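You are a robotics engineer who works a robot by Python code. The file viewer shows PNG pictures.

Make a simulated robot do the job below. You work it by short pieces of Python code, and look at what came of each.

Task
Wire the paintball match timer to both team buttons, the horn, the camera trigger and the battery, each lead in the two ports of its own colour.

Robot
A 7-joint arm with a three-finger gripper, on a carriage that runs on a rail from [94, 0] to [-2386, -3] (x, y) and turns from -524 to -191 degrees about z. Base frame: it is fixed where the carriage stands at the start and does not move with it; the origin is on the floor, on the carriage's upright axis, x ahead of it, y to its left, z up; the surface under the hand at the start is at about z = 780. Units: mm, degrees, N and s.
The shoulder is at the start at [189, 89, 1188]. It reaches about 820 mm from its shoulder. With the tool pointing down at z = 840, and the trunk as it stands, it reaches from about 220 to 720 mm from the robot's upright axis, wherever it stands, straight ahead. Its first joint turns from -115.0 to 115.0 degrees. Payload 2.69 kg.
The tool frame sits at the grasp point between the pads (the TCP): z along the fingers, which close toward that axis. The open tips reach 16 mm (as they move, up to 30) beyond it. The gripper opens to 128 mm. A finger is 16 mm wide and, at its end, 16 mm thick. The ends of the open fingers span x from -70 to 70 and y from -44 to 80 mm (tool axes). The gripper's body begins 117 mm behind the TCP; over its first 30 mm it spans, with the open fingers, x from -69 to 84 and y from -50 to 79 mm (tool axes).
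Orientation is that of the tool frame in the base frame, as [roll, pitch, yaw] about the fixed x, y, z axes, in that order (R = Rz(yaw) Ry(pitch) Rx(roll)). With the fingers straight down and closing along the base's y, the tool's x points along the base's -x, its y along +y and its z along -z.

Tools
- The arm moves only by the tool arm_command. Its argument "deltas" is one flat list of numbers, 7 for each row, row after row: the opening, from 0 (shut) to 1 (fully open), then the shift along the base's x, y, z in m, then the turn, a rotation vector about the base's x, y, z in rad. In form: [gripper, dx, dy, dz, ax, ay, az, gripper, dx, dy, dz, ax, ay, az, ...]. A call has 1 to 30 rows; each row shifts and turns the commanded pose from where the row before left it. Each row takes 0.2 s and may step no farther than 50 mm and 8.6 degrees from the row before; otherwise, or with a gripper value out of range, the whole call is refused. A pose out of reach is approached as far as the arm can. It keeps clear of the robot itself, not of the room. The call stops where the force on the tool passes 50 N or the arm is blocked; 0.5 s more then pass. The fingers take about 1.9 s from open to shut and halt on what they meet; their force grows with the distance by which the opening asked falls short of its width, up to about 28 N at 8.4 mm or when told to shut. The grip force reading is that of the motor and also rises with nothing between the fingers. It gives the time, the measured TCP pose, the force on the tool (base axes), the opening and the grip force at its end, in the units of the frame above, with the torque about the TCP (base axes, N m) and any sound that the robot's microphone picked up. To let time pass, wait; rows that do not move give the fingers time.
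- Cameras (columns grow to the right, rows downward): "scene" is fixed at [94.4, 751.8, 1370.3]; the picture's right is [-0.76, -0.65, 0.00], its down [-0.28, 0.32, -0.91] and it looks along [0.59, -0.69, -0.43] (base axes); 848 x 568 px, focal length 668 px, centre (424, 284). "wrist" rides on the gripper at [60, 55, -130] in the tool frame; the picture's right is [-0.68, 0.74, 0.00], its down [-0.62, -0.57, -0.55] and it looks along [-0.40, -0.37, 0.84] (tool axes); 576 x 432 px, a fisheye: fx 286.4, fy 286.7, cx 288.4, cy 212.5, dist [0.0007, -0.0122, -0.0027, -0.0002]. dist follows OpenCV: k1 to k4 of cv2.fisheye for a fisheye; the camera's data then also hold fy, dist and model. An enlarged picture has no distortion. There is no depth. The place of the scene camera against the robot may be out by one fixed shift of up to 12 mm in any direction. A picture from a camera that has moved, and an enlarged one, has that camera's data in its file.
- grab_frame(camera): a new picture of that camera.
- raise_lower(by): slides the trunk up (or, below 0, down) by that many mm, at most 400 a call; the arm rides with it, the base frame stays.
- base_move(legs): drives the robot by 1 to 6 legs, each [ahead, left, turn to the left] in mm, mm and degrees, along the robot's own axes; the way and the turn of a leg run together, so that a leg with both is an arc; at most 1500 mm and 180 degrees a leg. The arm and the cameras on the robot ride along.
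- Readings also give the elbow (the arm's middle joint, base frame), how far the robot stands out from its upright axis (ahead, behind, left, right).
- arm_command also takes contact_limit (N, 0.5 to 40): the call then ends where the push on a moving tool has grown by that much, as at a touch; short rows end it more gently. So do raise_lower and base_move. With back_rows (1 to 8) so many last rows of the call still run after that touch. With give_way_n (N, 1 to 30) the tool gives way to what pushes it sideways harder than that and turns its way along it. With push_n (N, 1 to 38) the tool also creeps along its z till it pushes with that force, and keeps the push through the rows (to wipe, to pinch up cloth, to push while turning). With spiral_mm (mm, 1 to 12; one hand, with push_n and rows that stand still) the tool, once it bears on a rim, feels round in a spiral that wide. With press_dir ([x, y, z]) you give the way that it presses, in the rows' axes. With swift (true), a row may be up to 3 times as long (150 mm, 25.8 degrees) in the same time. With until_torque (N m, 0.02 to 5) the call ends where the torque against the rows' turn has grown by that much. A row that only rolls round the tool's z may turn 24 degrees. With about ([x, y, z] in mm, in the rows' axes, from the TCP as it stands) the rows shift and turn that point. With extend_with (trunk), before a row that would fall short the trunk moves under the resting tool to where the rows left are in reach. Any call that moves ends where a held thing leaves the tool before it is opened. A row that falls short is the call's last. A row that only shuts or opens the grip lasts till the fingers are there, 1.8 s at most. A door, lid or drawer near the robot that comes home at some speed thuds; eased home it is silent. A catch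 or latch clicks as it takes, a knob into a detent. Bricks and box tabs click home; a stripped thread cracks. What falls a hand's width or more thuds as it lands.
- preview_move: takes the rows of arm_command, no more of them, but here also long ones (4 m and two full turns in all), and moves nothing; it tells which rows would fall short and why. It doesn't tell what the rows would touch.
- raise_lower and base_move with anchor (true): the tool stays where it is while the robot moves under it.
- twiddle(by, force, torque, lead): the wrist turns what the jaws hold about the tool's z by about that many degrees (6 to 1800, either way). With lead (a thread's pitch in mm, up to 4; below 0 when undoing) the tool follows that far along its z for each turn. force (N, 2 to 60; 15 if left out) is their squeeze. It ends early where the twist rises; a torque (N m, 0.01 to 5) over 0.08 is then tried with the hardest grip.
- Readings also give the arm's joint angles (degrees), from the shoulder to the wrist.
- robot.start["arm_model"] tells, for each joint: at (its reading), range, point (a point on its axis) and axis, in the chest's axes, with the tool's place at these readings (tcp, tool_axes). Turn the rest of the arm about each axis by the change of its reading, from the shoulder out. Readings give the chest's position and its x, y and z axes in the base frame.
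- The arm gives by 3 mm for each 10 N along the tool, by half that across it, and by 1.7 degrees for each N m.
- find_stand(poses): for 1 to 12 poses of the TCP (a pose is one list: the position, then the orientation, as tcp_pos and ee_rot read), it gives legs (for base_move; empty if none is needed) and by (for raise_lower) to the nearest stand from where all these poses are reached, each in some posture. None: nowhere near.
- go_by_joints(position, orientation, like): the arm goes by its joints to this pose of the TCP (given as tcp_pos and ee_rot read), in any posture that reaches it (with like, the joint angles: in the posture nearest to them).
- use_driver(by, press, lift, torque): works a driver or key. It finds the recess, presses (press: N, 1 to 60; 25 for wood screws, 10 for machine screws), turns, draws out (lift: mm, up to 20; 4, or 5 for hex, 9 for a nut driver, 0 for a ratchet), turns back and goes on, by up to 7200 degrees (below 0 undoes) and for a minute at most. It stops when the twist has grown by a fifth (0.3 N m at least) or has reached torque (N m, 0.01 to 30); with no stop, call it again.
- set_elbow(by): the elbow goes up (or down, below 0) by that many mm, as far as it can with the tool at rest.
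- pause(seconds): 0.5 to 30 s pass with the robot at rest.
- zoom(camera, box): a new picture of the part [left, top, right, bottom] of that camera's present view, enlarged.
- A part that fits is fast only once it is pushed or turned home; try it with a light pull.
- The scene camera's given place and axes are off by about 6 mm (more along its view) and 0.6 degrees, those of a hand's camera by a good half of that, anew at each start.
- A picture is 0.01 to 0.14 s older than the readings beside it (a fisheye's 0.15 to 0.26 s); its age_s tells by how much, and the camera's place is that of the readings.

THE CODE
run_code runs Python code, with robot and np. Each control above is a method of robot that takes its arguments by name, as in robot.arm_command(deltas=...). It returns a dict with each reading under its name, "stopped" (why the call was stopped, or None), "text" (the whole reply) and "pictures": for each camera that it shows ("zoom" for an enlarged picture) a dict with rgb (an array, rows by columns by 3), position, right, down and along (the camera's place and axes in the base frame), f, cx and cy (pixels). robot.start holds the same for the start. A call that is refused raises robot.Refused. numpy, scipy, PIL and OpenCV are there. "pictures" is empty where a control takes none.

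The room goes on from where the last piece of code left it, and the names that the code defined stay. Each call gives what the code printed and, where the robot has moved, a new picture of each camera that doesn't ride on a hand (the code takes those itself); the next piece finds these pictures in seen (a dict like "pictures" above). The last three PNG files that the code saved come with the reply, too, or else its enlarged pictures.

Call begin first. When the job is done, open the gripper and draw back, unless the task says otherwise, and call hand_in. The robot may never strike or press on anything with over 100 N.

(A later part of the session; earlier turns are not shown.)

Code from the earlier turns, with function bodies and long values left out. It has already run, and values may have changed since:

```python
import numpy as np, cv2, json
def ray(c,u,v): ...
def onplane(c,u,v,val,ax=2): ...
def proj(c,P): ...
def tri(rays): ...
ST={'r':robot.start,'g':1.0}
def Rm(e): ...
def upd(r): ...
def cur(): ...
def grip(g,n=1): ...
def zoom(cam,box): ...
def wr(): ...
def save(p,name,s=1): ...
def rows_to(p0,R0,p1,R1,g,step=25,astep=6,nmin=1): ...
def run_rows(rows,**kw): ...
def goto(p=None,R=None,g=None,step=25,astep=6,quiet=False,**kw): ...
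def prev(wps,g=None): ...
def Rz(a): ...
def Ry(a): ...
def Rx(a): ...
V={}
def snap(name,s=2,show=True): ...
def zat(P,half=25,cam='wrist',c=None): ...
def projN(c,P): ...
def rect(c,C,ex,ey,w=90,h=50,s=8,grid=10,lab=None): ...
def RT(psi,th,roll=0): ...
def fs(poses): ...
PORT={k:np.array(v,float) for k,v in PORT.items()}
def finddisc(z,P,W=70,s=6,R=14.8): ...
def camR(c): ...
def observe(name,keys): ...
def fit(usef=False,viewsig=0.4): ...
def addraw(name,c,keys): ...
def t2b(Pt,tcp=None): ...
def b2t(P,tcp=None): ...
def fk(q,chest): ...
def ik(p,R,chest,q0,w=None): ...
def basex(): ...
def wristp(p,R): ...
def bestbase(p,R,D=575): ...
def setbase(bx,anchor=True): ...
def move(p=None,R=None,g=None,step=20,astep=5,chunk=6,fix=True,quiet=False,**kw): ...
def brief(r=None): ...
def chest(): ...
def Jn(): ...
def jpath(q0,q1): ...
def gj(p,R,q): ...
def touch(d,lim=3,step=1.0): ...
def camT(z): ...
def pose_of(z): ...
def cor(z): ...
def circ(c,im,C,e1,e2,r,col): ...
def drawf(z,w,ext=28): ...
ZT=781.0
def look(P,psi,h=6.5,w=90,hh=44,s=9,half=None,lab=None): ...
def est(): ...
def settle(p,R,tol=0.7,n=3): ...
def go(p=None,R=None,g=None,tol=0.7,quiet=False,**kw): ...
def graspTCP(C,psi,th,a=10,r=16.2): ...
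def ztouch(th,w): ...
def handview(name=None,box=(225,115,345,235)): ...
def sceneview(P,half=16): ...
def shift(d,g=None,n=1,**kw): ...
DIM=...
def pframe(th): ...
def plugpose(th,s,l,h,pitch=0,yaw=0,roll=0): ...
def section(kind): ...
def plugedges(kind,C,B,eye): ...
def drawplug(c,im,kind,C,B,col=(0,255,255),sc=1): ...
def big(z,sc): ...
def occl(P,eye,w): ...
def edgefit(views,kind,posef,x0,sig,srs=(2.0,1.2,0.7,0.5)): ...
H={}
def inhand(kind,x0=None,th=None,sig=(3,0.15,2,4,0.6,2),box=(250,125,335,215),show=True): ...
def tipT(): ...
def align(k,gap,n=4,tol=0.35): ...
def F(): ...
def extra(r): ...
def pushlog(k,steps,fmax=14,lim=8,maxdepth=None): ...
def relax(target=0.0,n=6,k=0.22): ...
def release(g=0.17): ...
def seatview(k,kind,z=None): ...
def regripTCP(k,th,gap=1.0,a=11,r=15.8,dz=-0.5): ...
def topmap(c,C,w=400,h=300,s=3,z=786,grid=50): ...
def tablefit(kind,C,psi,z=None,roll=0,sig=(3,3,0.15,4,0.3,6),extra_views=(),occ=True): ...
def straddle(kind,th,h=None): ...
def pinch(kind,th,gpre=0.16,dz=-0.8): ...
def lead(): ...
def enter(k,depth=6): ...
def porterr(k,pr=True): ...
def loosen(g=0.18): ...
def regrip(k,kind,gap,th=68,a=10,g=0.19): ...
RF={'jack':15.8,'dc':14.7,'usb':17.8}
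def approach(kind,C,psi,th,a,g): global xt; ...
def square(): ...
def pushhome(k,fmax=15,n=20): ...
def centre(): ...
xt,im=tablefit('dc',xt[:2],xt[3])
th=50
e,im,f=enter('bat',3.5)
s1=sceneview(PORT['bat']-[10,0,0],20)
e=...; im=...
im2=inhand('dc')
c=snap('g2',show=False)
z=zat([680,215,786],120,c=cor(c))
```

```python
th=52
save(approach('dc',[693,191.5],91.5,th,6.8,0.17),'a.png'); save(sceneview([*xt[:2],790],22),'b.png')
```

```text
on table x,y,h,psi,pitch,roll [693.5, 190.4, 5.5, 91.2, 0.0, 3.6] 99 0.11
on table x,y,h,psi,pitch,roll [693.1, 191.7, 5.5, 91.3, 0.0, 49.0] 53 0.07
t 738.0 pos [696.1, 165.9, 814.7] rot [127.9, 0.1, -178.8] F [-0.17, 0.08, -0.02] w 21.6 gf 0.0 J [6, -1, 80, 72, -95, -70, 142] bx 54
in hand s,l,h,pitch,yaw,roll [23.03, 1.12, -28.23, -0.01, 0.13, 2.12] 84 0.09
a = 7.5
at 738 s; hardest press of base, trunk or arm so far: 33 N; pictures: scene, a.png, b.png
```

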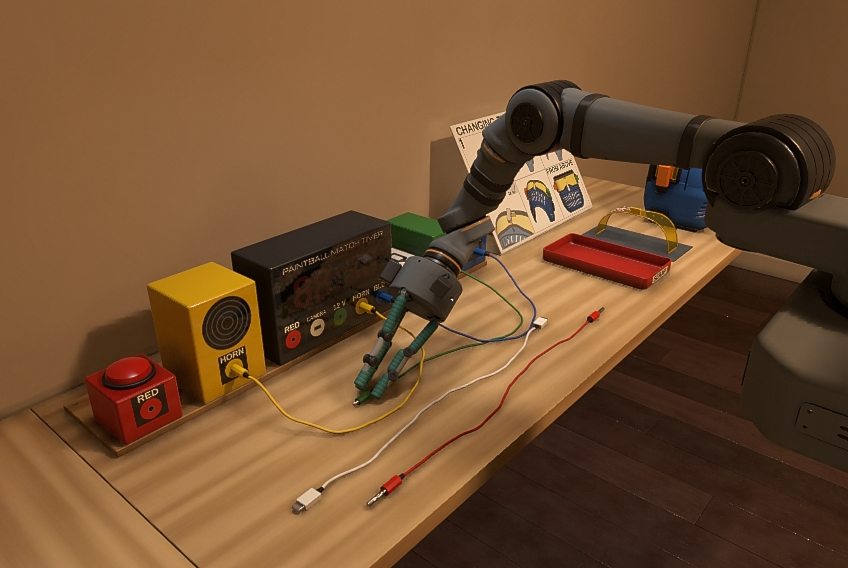

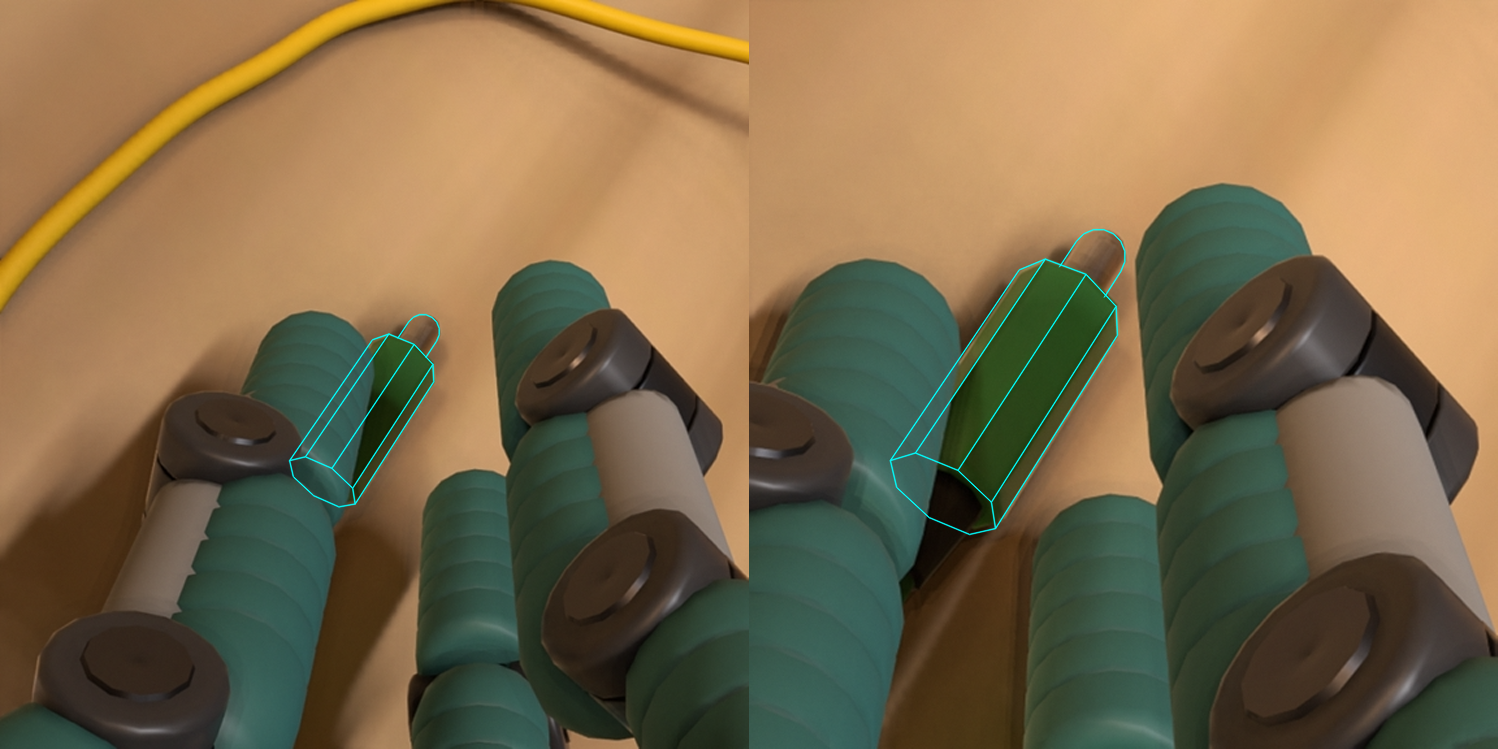

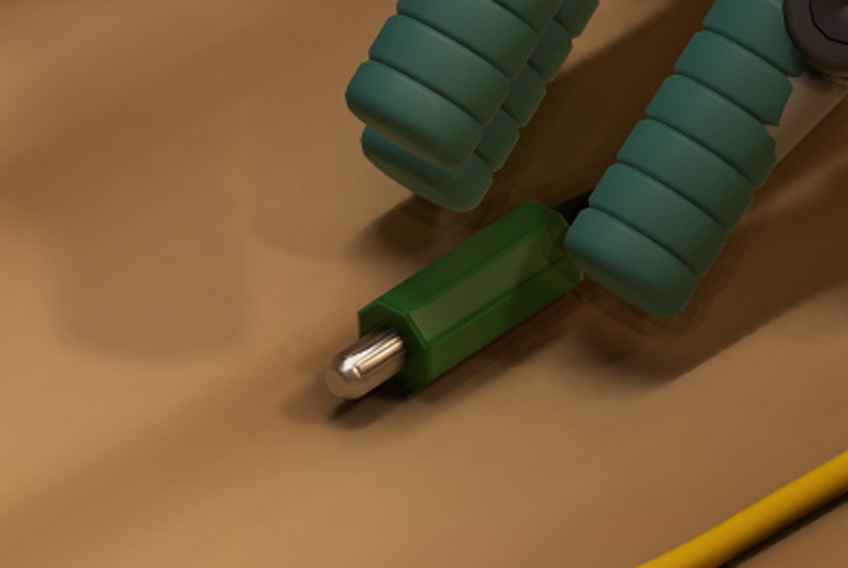

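```python
centre()
im=pinch('dc',th,0.135,-1.0); print('lead',lead())
move([750,160,850],RT(55,th),fix=False,step=10,astep=4)
setbase(0,anchor=False)
move([760,120,860],RT(10,th),fix=False,step=10,astep=4)
go([775,96,856],RT(0,th),step=10,astep=4)
im2=inhand('dc'); square(); e,im3=align('Tg',4,tol=0.4)
save(np.hstack([im,im3]),'a.png'); save(sceneview(PORT['Tg']-[10,0,0],20),'b.png')
```

```text
touch True [693.8, 167.5, 810.9] [1.4, -0.8, 0.5]
[0.8 1.4 2.6] 17.6
[-0.1 -0.1  0.5] 13.2 28.3
w 13.2
in hand s,l,h,pitch,yaw,roll [23.72, 0.02, -24.11, 0.9, 0.06, 0.17] 48 0.06
lead -0.7454353030164853
t 754.1 pos [752.5, 160.7, 852.1] rot [128.1, 0.1, 145.0] F [0.7, 0.1, 0.8] w 13.2 gf 28.2 J [-2, 6, 66, 103, -52, -55, 117] bx 54
t 759.9 pos [762.6, 119.7, 860.6] rot [128.3, 0.1, 100.1] F [0.5, -0.5, -0.2] w 13.2 gf 28.1 J [-21, 16, 63, 109, 7, -51, 105] bx 1
t 762.9 pos [774.2, 96.0, 855.9] rot [127.8, -0.1, 90.1] F [-0.17, -0.17, 0.27] w 13.2 gf 28.3 J [-24, 18, 65, 105, 19, -49, 102] bx 1
in hand s,l,h,pitch,yaw,roll [24.07, 0.03, -24.25, 0.57, 0.22, 0.26] 50 0.08
Tg disc [842.5  96.2 830.1] inl 1.00 R 14.99 err [22.37, 0.11, -2.17] pitch 0.0 yaw -0.3 roll 0.4
Tg disc [842.2  95.9 829.7] inl 0.78 R 15.03 err [4.1, -0.16, 0.11] pitch 0.1 yaw -0.3 roll 0.3
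at 769 s; hardest press of base, trunk or arm so far: 33 N; pictures: scene, a.png, b.png
```

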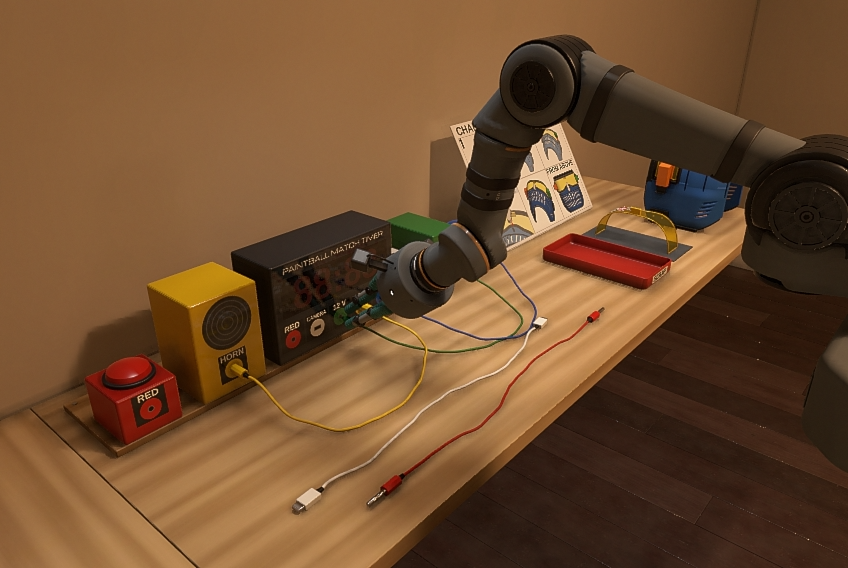

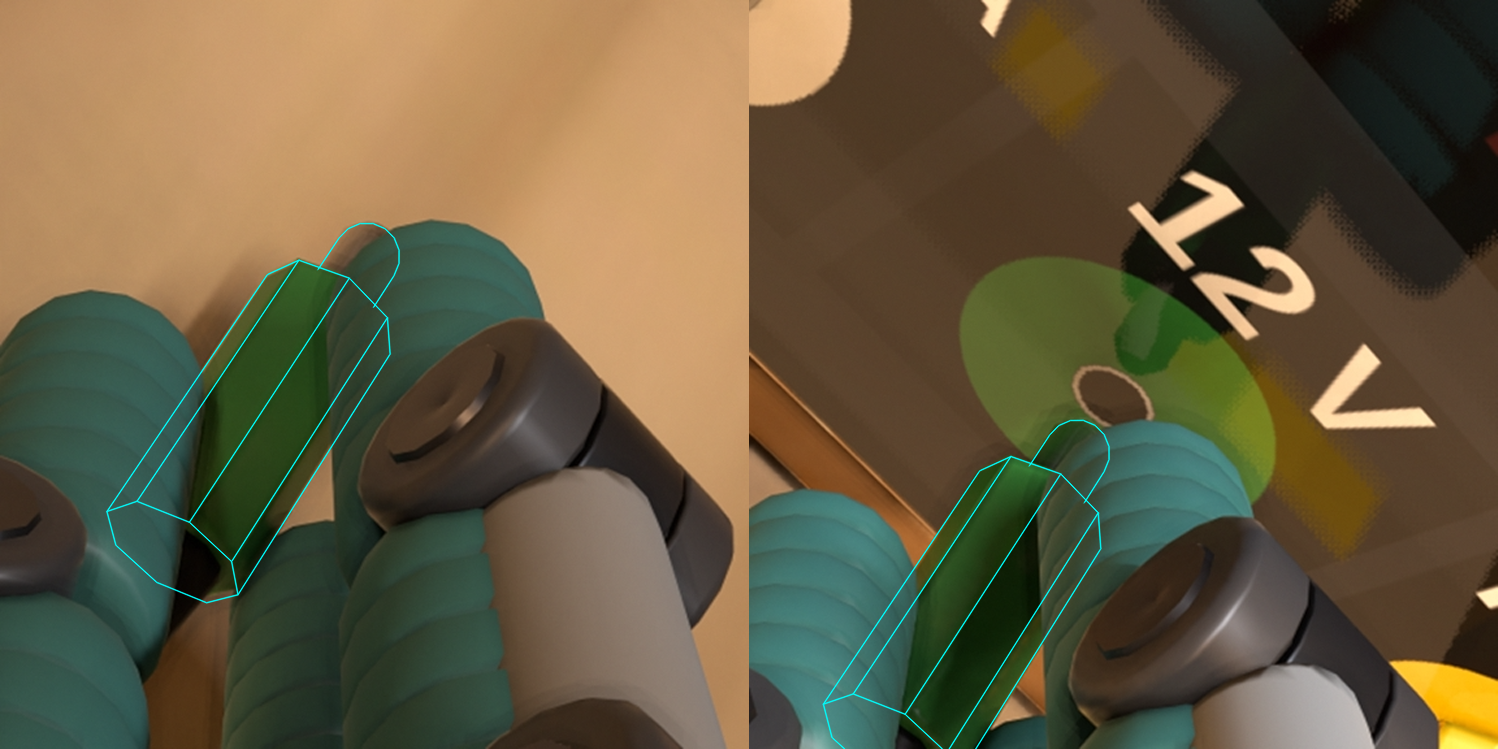

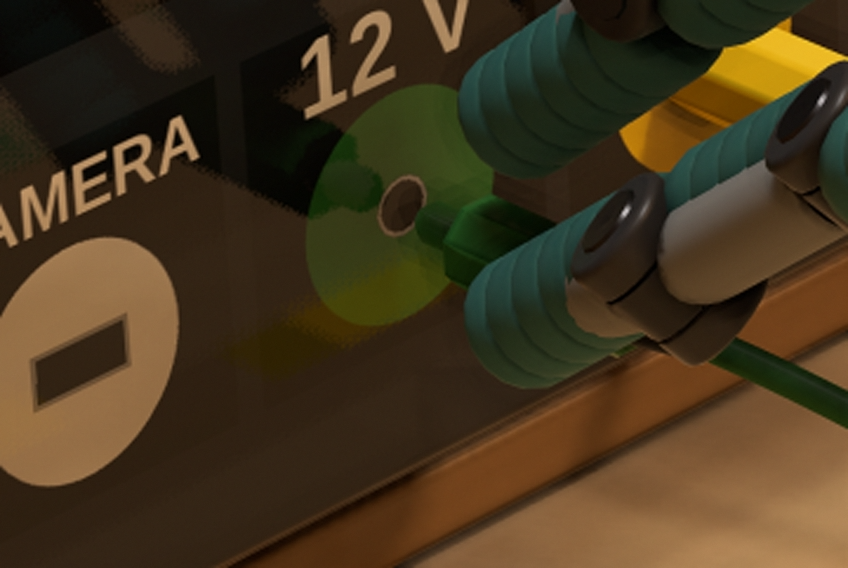

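```python
e,im,f=enter('Tg',3.5); sn=False
if -e[0]>1.5 and abs(f[0])<4.5: e,im,sn=pushhome('Tg',14)
if sn:
    print(relax(0)); release(0.14)
    save(seatview('Tg','dc'),'c.png')
    move([740,96,905],RT(0,52),fix=False)
    move([660,300,890],RT(45,52),fix=False)
    move([594,375,860],RT(92,50),g=0.6,fix=False); F()
    im1,z=look([594,380],92,4,w=70,hh=36,s=12); V['wL']=z; save(im1,'b.png')
    save(sceneview([594,380,785],20),'a.png')
else: save(im,'a.png')
```

```text
enter: depth 2.2 dyz [1.6 0.2] F [-3.  -0.2  0.4] []
depth 4.8 dyz [1.  0.2] F [-8.5 -0.5  1.1] []
depth 8.1 dyz [-0.1  0.3] F [-8.9  0.1  0.5] ['heard: snap']
depth 9.8 dyz [0.7 0.6] F [-11.1   0.2   2.2] []
depth 9.5 dyz [1.9 0.5] F [-10.6   0.4   0.2] []
depth 9.6 dyz [1.9 0.6] F [-13.9   0.3   1.5] []
depth 9.4 dyz [0.4 1.3] F [-14.7  -0.    0.3] []
[-1.8  1.1 -2.4]
opened 17.6 [-0.47, 0.28, 0.26]
[-0.2  0.2  0.3]
Tg disc inl 0.24 gap,pitch,yaw,roll [0.49, -0.32, 0.22, 0.74] 93 0.12
t 802.9 pos [737.8, 97.6, 906.3] rot [128.0, 0.0, 89.6] F [0.0, 0.0, 0.3] w 28.3 gf 0.0 J [-26, 20, 54, 119, 20, -52, 103] bx -1
t 805.8 pos [659.2, 298.4, 891.0] rot [128.3, 0.1, 135.0] F [0.1, -0.4, 0.8] w 28.3 gf 0.1 J [-23, 7, 56, 120, -16, -56, 108] bx -1
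t 808.6 pos [594.9, 375.3, 858.9] rot [129.8, -0.2, -177.6] F [0.0, 0.3, -0.6] w 76.9 gf 0.1 J [-12, -7, 69, 86, -82, -56, 139] bx -1
at 809 s; hardest press of base, trunk or arm so far: 33 N; pictures: scene, c.png, b.png, a.png
```

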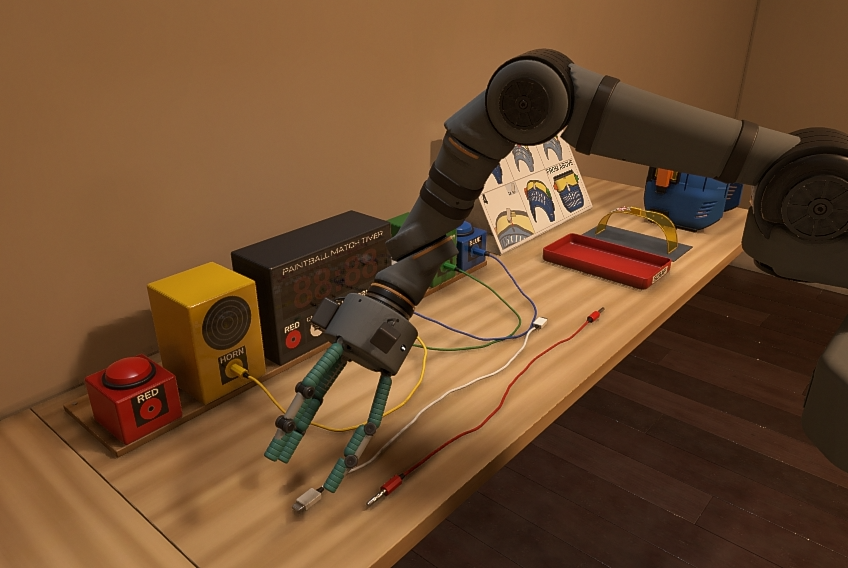

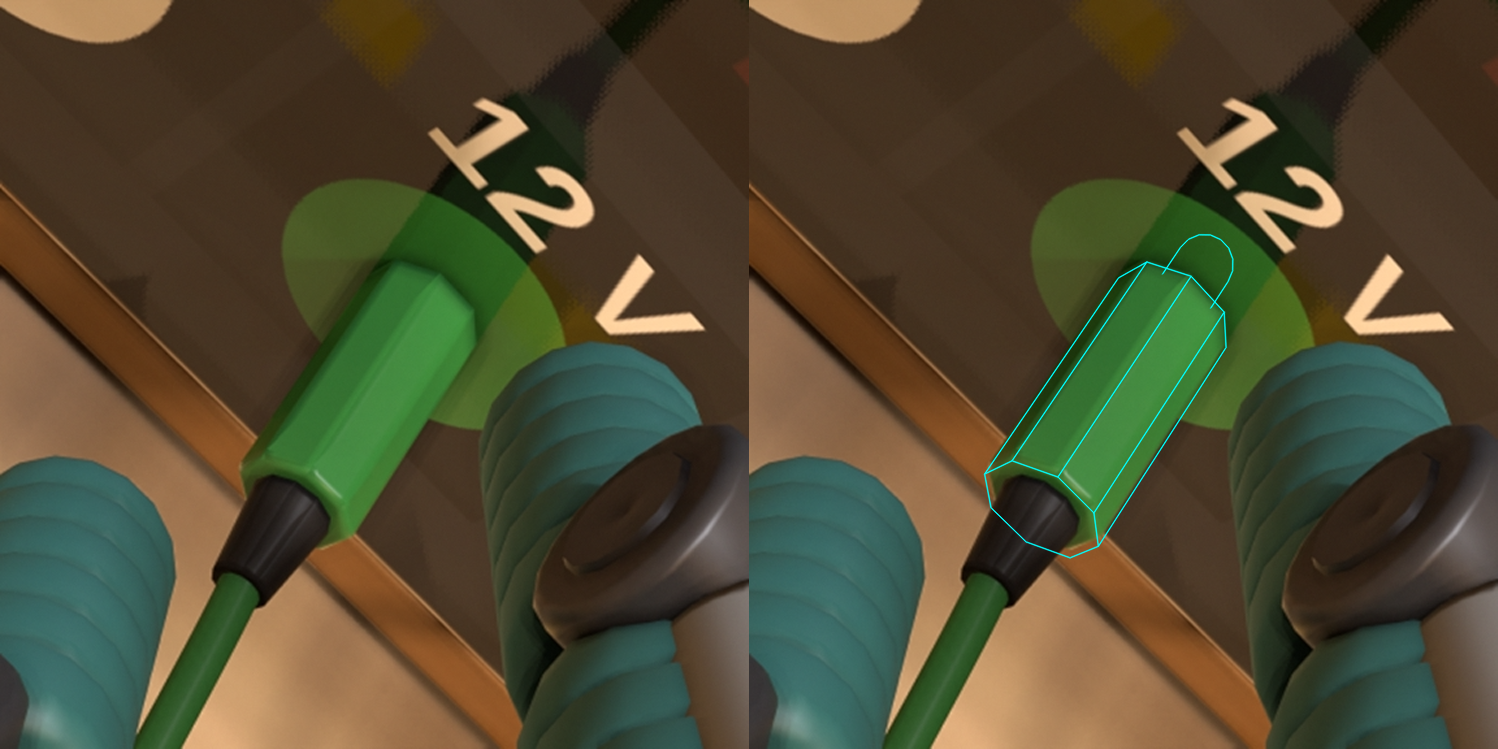

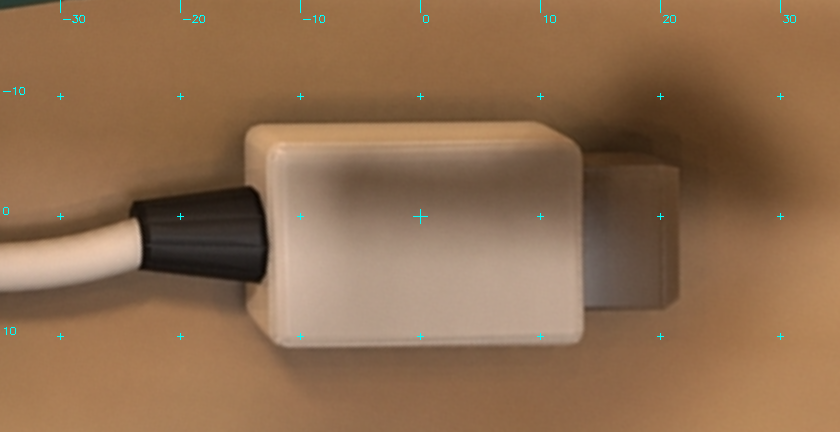

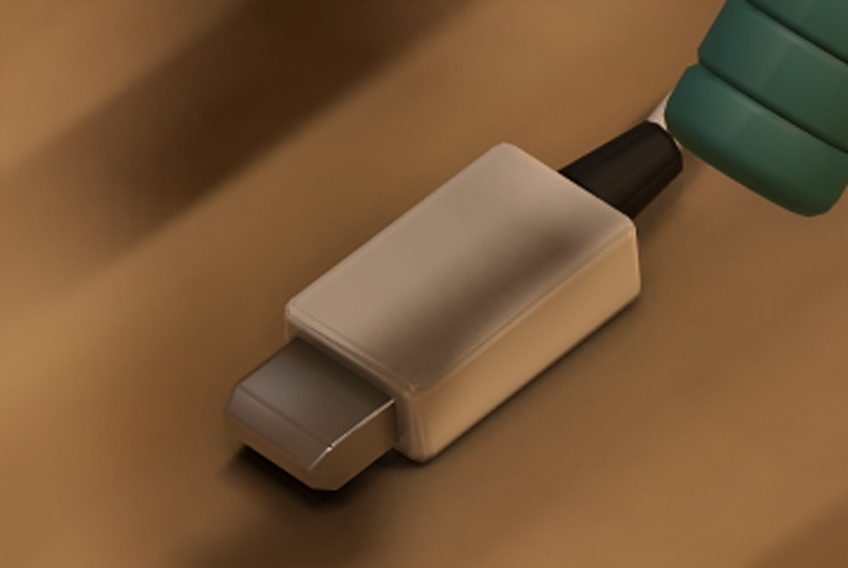

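```python
for W_,H_ in [(16,8),(16,9),(16,10),(16.5,9),(17,9),(15.5,9)]:
    DIM['usb'].update(W=W_-0.4,H=H_-0.4,pin=9)
    print(W_,H_,end=' '); xt,im=tablefit('usb',[595,379],92,z=V['wL'],occ=False,sig=(3,3,0.3,4,0.3,1))
DIM['usb'].update(W=15.7,H=8.7,pin=9)
xt,im=tablefit('usb',[595,379],92,z=V['wL'],occ=False,sig=(3,3,0.3,4,0.3,1)); save(im,'c.png')
RF['usb']=17.5; th=55
save(approach('usb',xt[:2],xt[3],th,7.0,0.215),'a.png'); save(sceneview([*xt[:2],790],22),'b.png')
```

```text
16 8 on table x,y,h,psi,pitch,roll [595.3, 379.0, 3.8, 92.1, -0.0, 2.6] 111 0.15
16 9 on table x,y,h,psi,pitch,roll [595.3, 378.6, 4.3, 92.5, -0.1, 2.3] 109 0.14
16 10 on table x,y,h,psi,pitch,roll [595.1, 378.3, 4.8, 92.4, -0.0, 0.9] 114 0.06
16.5 9 on table x,y,h,psi,pitch,roll [595.4, 378.6, 4.2, 92.7, -0.1, 2.5] 114 0.08
17 9 on table x,y,h,psi,pitch,roll [596.2, 380.0, 0.8, 92.4, 0.0, -0.1] 109 0.06
15.5 9 on table x,y,h,psi,pitch,roll [595.0, 378.6, 4.3, 91.7, -0.0, 2.1] 106 0.15
on table x,y,h,psi,pitch,roll [595.3, 378.6, 4.4, 92.5, -0.1, 2.2] 112 0.12
on table x,y,h,psi,pitch,roll [595.4, 378.6, 4.4, 92.5, -0.0, 2.4] 111 0.1
on table x,y,h,psi,pitch,roll [595.6, 377.4, 4.3, 92.8, -0.1, 0.1] 60 0.09
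t 815.8 pos [596.8, 352.3, 815.0] rot [124.9, 0.1, -177.0] F [0.02, -0.07, 0.16] w 27.0 gf 0.1 J [-9, -5, 80, 80, -77, -63, 132] bx -1
in hand s,l,h,pitch,yaw,roll [24.83, -1.11, -29.29, -2.4, -1.67, 0.05] 97 0.11
a = 6.1
at 816 s; hardest press of base, trunk or arm so far: 33 N; pictures: scene, c.png, a.png, b.png
```

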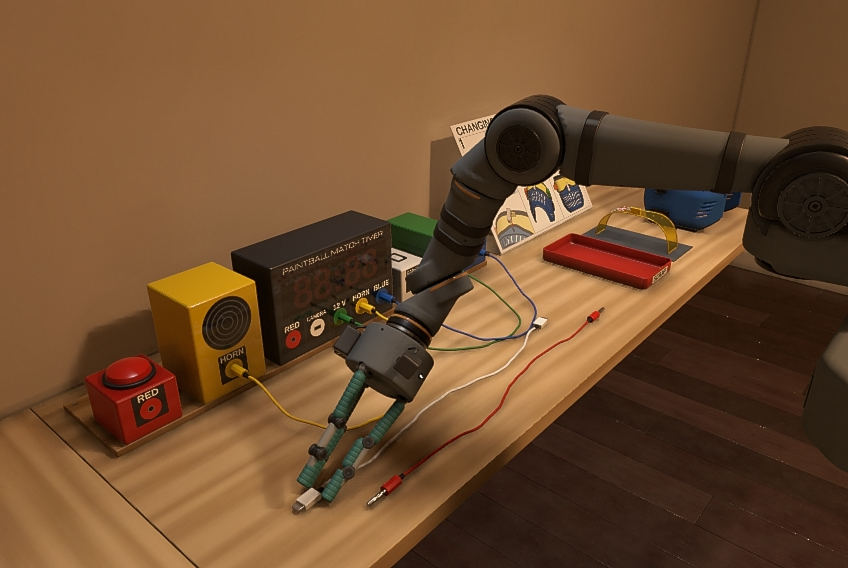

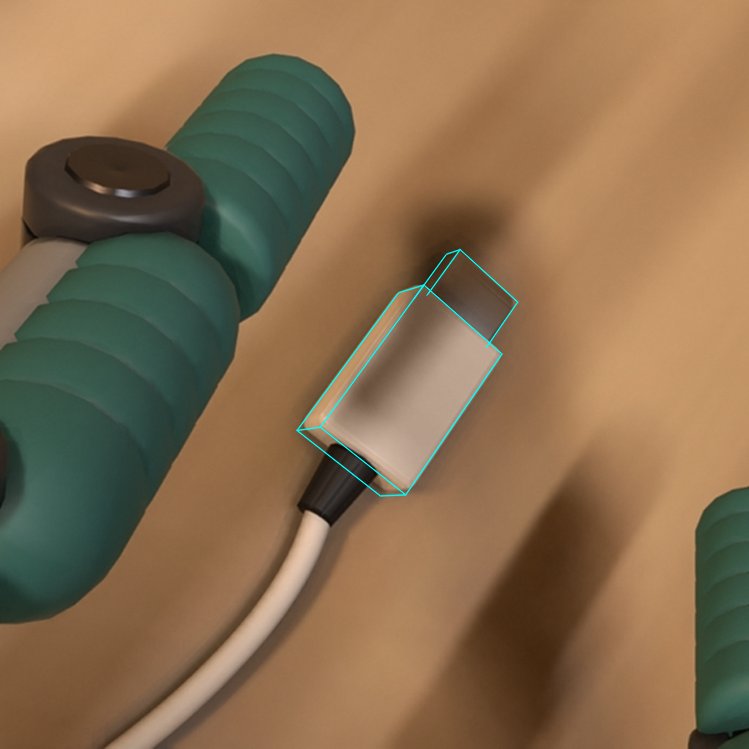

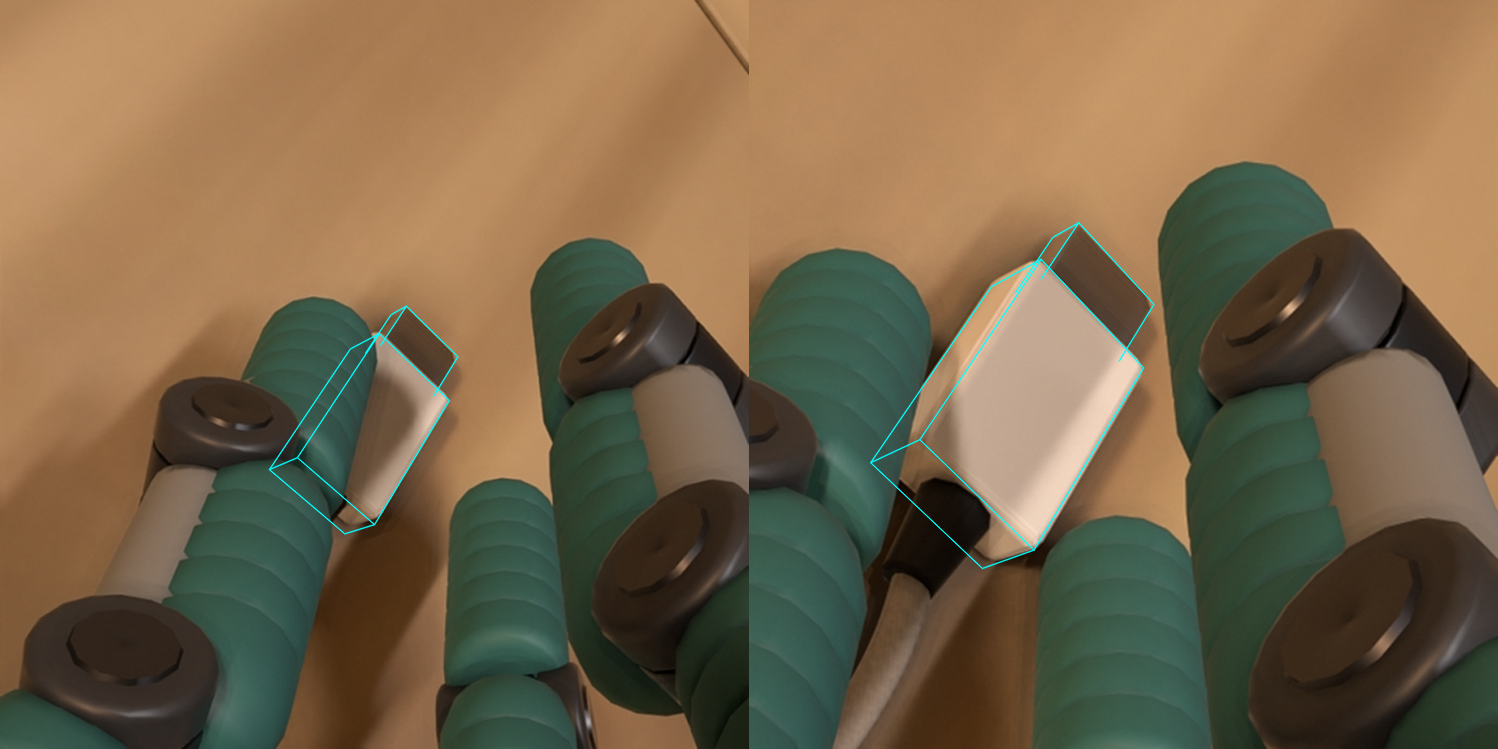

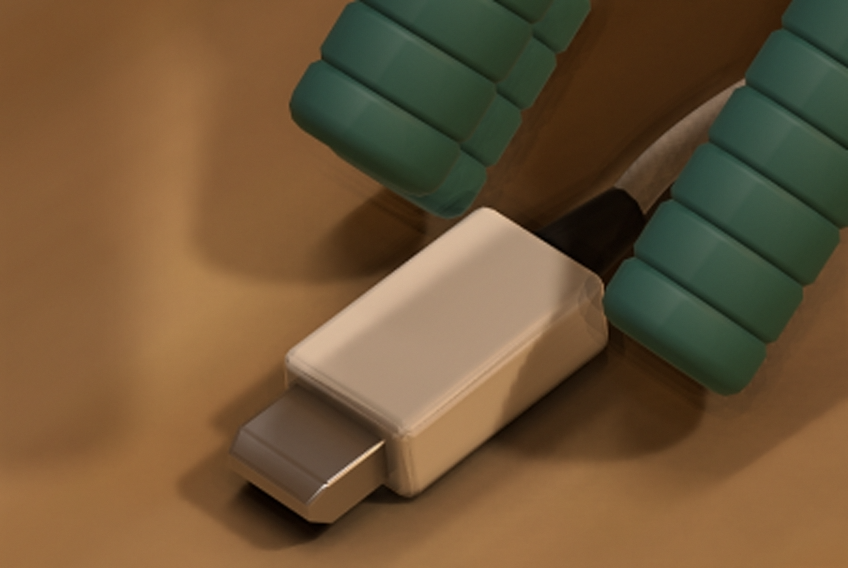

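```python
zs=sceneview([*xt[:2],785],18)
Pc=onplane(zs,424,284,785); 
u,v=445,365
zs22=sceneview([*xt[:2],790],22); P0=onplane(zs22,450,345,786); print(P0)
def pf(x):
    DIM['usb'].update(W=x[3],H=x[4],pin=x[5]); return np.array([x[0],x[1],786]),Rz(x[2]).as_matrix()
c=dict(zs22); sc=np.linalg.norm(np.array([*xt[:2],786])-c['position'])/np.linalg.norm(P0-c['position']); print(sc)
x,n,e=edgefit([(c,None)],'usb',pf,[P0[0],P0[1],92.5,16.5,9.5,9],[5,5,1,2,2,2],srs=(3,2,1.2,0.8,0.6)); print(x,x[3:]*sc,n,e)
im=drawplug(c,c['rgb'].copy(),'usb',*pf(x))
def pf2(x):
    DIM['usb'].update(W=x[3],H=x[4],pin=x[5]); return np.array([x[0],x[1],ZT+x[4]/2]),Rz(x[2]).as_matrix()
c2=cor(V['wL']); x2,n,e=edgefit([(c2,None)],'usb',pf2,[595.3,378.5,92.5,16.5,9.5,9],[5,5,2,2,2,2]); print(x2,n,e)
save(np.hstack([im,drawplug(c2,c2['rgb'].copy(),'usb',*pf2(x2))[:568]]),'a.png')
```

```text
[610.1 368.8 786. ]
0.9858090960111879
[609.9 369.3  93.4  16.4   8.1   8.7] [16.2  8.   8.6] 124 0.0650042533631814
[595.2 378.4  92.5  15.8   9.6   8.6] 115 0.06127595701234828
at 816 s; hardest press of base, trunk or arm so far: 33 N; pictures: a.png
```

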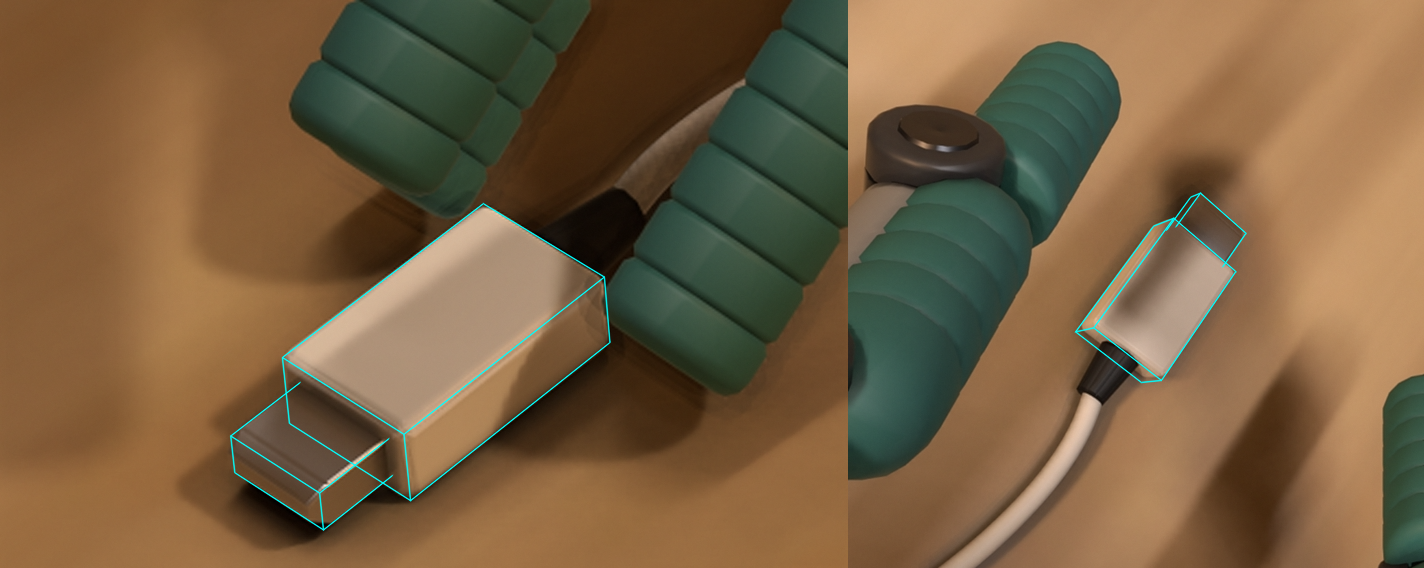

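```python
DIM['usb'].update(W=16.3,H=8.5,pin=8.7); RF['usb']=18.1
xt[:2]=[595.3,378.4]
im0=straddle('usb',th); t=np.radians(th); a=28*np.sin(t)-RF['usb']/2*np.cos(t)-H['x'][0]+13; print('a',a)
p,R=cur(); d=R.apply([H['x'][1],0,0])+Rz(xt[3]).apply([7.0-a,0,0]); d[2]=0; print(d); shift(d)
H['x'][0]-=7.0-a
im=pinch('usb',th,0.187,-0.9); print('lead',lead())
save(np.hstack([im0,im]),'a.png'); save(sceneview([*xt[:2],803],22),'b.png')
```

```text
in hand s,l,h,pitch,yaw,roll [24.92, -1.09, -29.44, -1.45, -1.71, -2.26] 93 0.08
a 5.82550059612376
[1.  1.2 0. ]
touch True [596.1, 353.6, 811.8] [0.0, 0.9, 0.7]
[ 0.1 -0.6  0.8] 23.9
[-0.1  0.3  0.9] 20.4 27.8
w 20.4
in hand s,l,h,pitch,yaw,roll [24.45, 0.02, -26.64, -1.21, -1.18, -1.51] 65 0.08
lead 0.514122272304796
at 830 s; hardest press of base, trunk or arm so far: 33 N; pictures: scene, a.png, b.png
```

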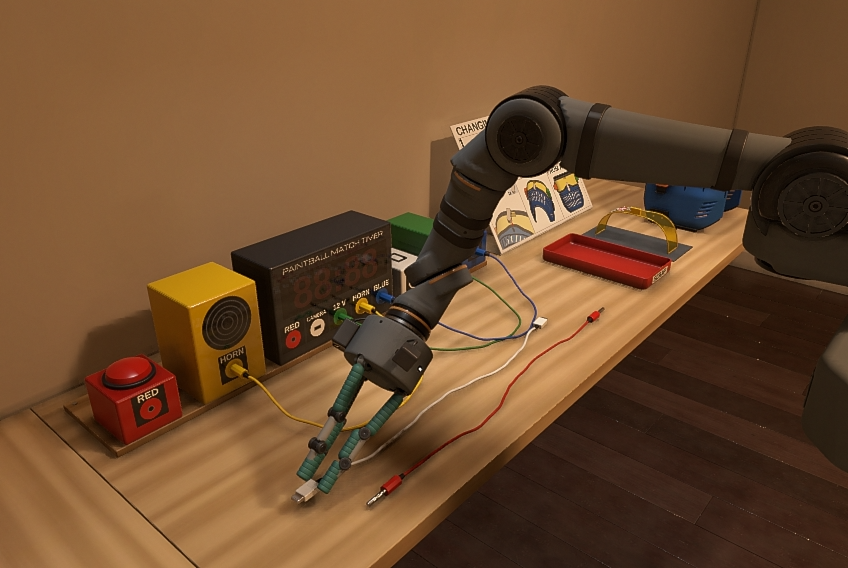

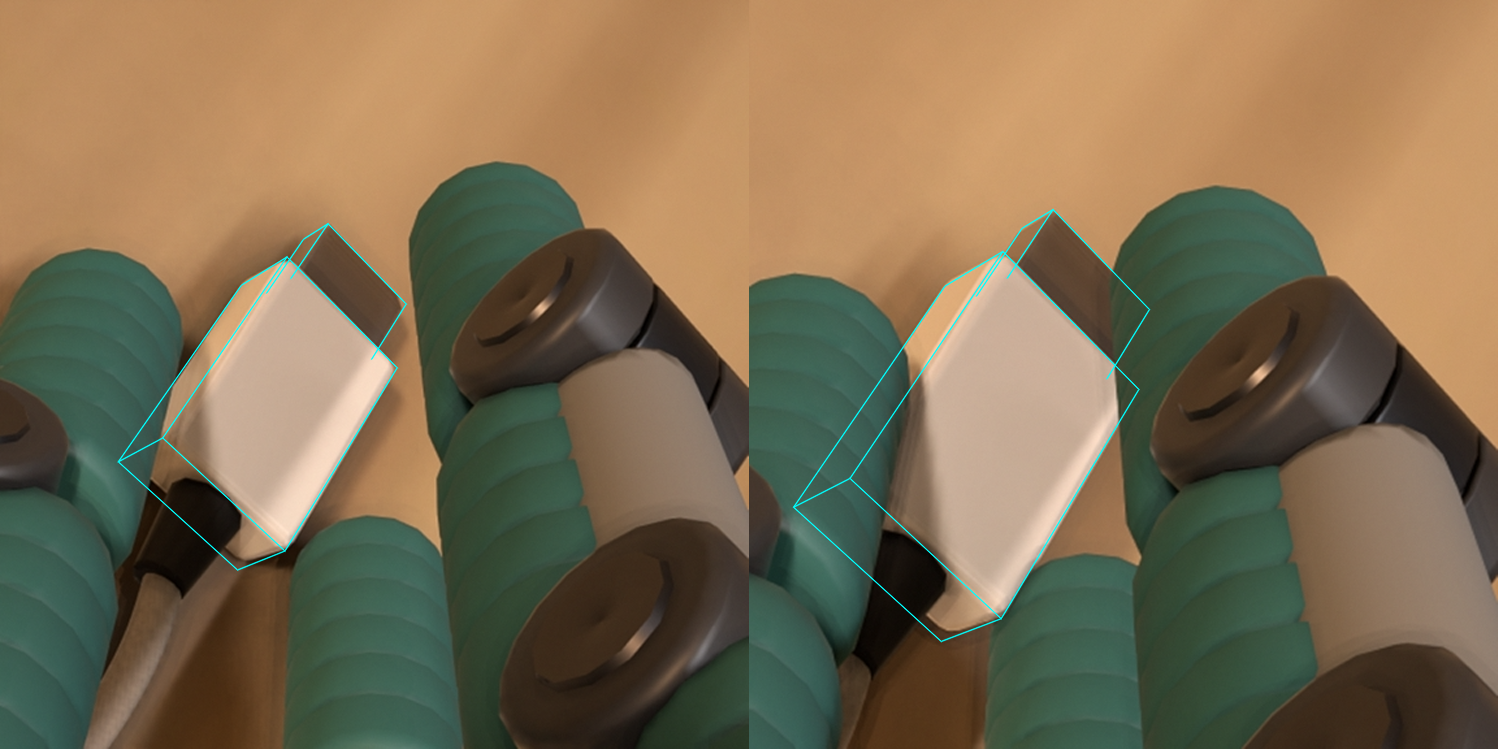

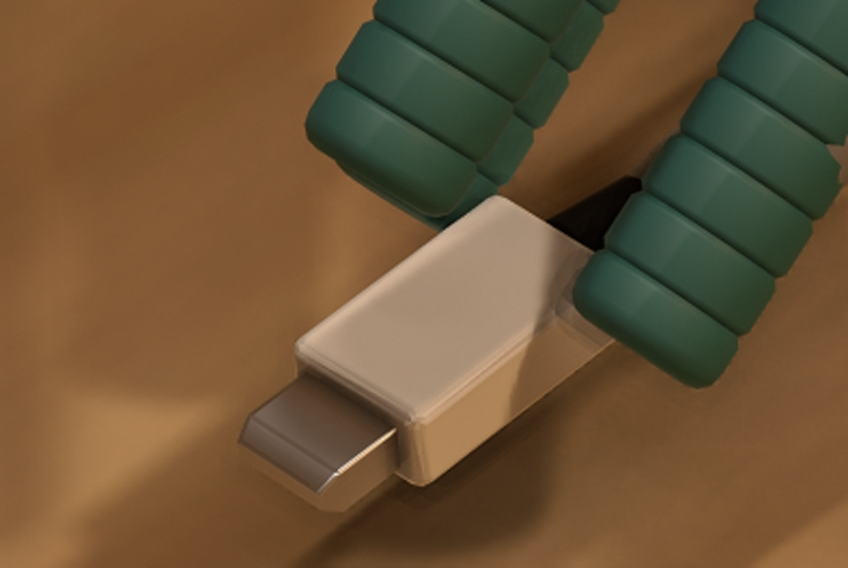

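```python
def inhand0(kind='usb',ang=(0,0,0)):
    th=H['th']; z=handview(None,(250,125,335,215)); c=camT(z); w=ST['r']['gripper_width']
    x,n,e=edgefit([(c,lambda P,e:occl(P,e,w))],kind,lambda x:plugpose(th,x[0],0,x[1],*ang),H['x'][[0,2]],[3,3])
    H['x']=np.array([x[0],0,x[1],*ang]); print('in hand (fixed angles)',np.round(H['x'],2).tolist(),n,round(e,2))
    return drawplug(c,big(z,1.3),kind,*plugpose(th,*H['x']),sc=1.3)
im=inhand0(); print(H['x'])
move([680,350,870],RT(65,th),fix=False,step=10,astep=4)
move([750,250,885],RT(20,th),fix=False,step=10,astep=4)
move([765,170,875],RT(0,th),fix=False,step=10,astep=4)
go([772,146,857],RT(0,th),step=10,astep=4)
xs=H['x'].copy(); im2=inhand('usb'); H['x']=xs; im2=inhand0()
square(); e,im3=align('Tw',4,tol=0.35,n=6)
save(np.hstack([im2,im3]),'a.png'); save(sceneview(PORT['Tw']-[10,0,0],20),'b.png')
```

```text
in hand (fixed angles) [24.11, 0.0, -26.38, 0.0, 0.0, 0.0] 64 0.09
[ 24.1   0.  -26.4   0.    0.    0. ]
t 835.2 pos [678.8, 350.8, 868.9] rot [125.1, -0.1, 154.8] F [-0.1, 0.1, -0.1] w 20.4 gf 27.5 J [-14, -2, 67, 95, -48, -52, 123] bx -1
t 839.2 pos [750.5, 249.1, 885.3] rot [124.9, 0.0, 110.2] F [-0.2, 0.3, 0.7] w 20.4 gf 27.8 J [-26, 9, 62, 107, 9, -51, 104] bx -1
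t 842.0 pos [764.9, 169.5, 876.2] rot [125.1, -0.1, 90.2] F [0.0, -0.3, -0.2] w 20.4 gf 28.1 J [-30, 15, 64, 105, 31, -51, 100] bx 0
t 847.9 pos [771.0, 145.6, 856.7] rot [124.9, 0.3, 90.0] F [0.2, -0.07, 0.13] w 20.4 gf 27.8 J [-28, 15, 67, 104, 28, -54, 101] bx -1
in hand s,l,h,pitch,yaw,roll [24.63, -0.01, -26.73, -1.23, -0.41, 0.19] 71 0.05
in hand (fixed angles) [24.38, 0.0, -26.63, 0.0, 0.0, 0.0] 64 0.06
Tw disc [842.4 146.  830.1] inl 0.90 R 15.07 err [25.36, -0.13, -0.32] pitch 0.0 yaw -0.0 roll -0.3
Tw disc [842.6 146.8 829.9] inl 0.57 R 14.47 err [3.89, 1.25, 0.65] pitch 0.1 yaw -0.0 roll -0.3
Tw disc [843.  146.8 830.2] inl 0.57 R 14.32 err [4.91, 0.56, -0.72] pitch 0.1 yaw -0.0 roll -0.3
Tw disc [842.2 147.  829.5] inl 0.49 R 14.51 err [3.62, -0.33, -0.16] pitch 0.1 yaw -0.0 roll -0.3
Tw disc [842.2 147.1 829.5] inl 0.49 R 14.44 err [3.64, -0.25, -0.18] pitch 0.1 yaw -0.0 roll -0.3
at 858 s; hardest press of base, trunk or arm so far: 33 N; pictures: scene, a.png, b.png
```

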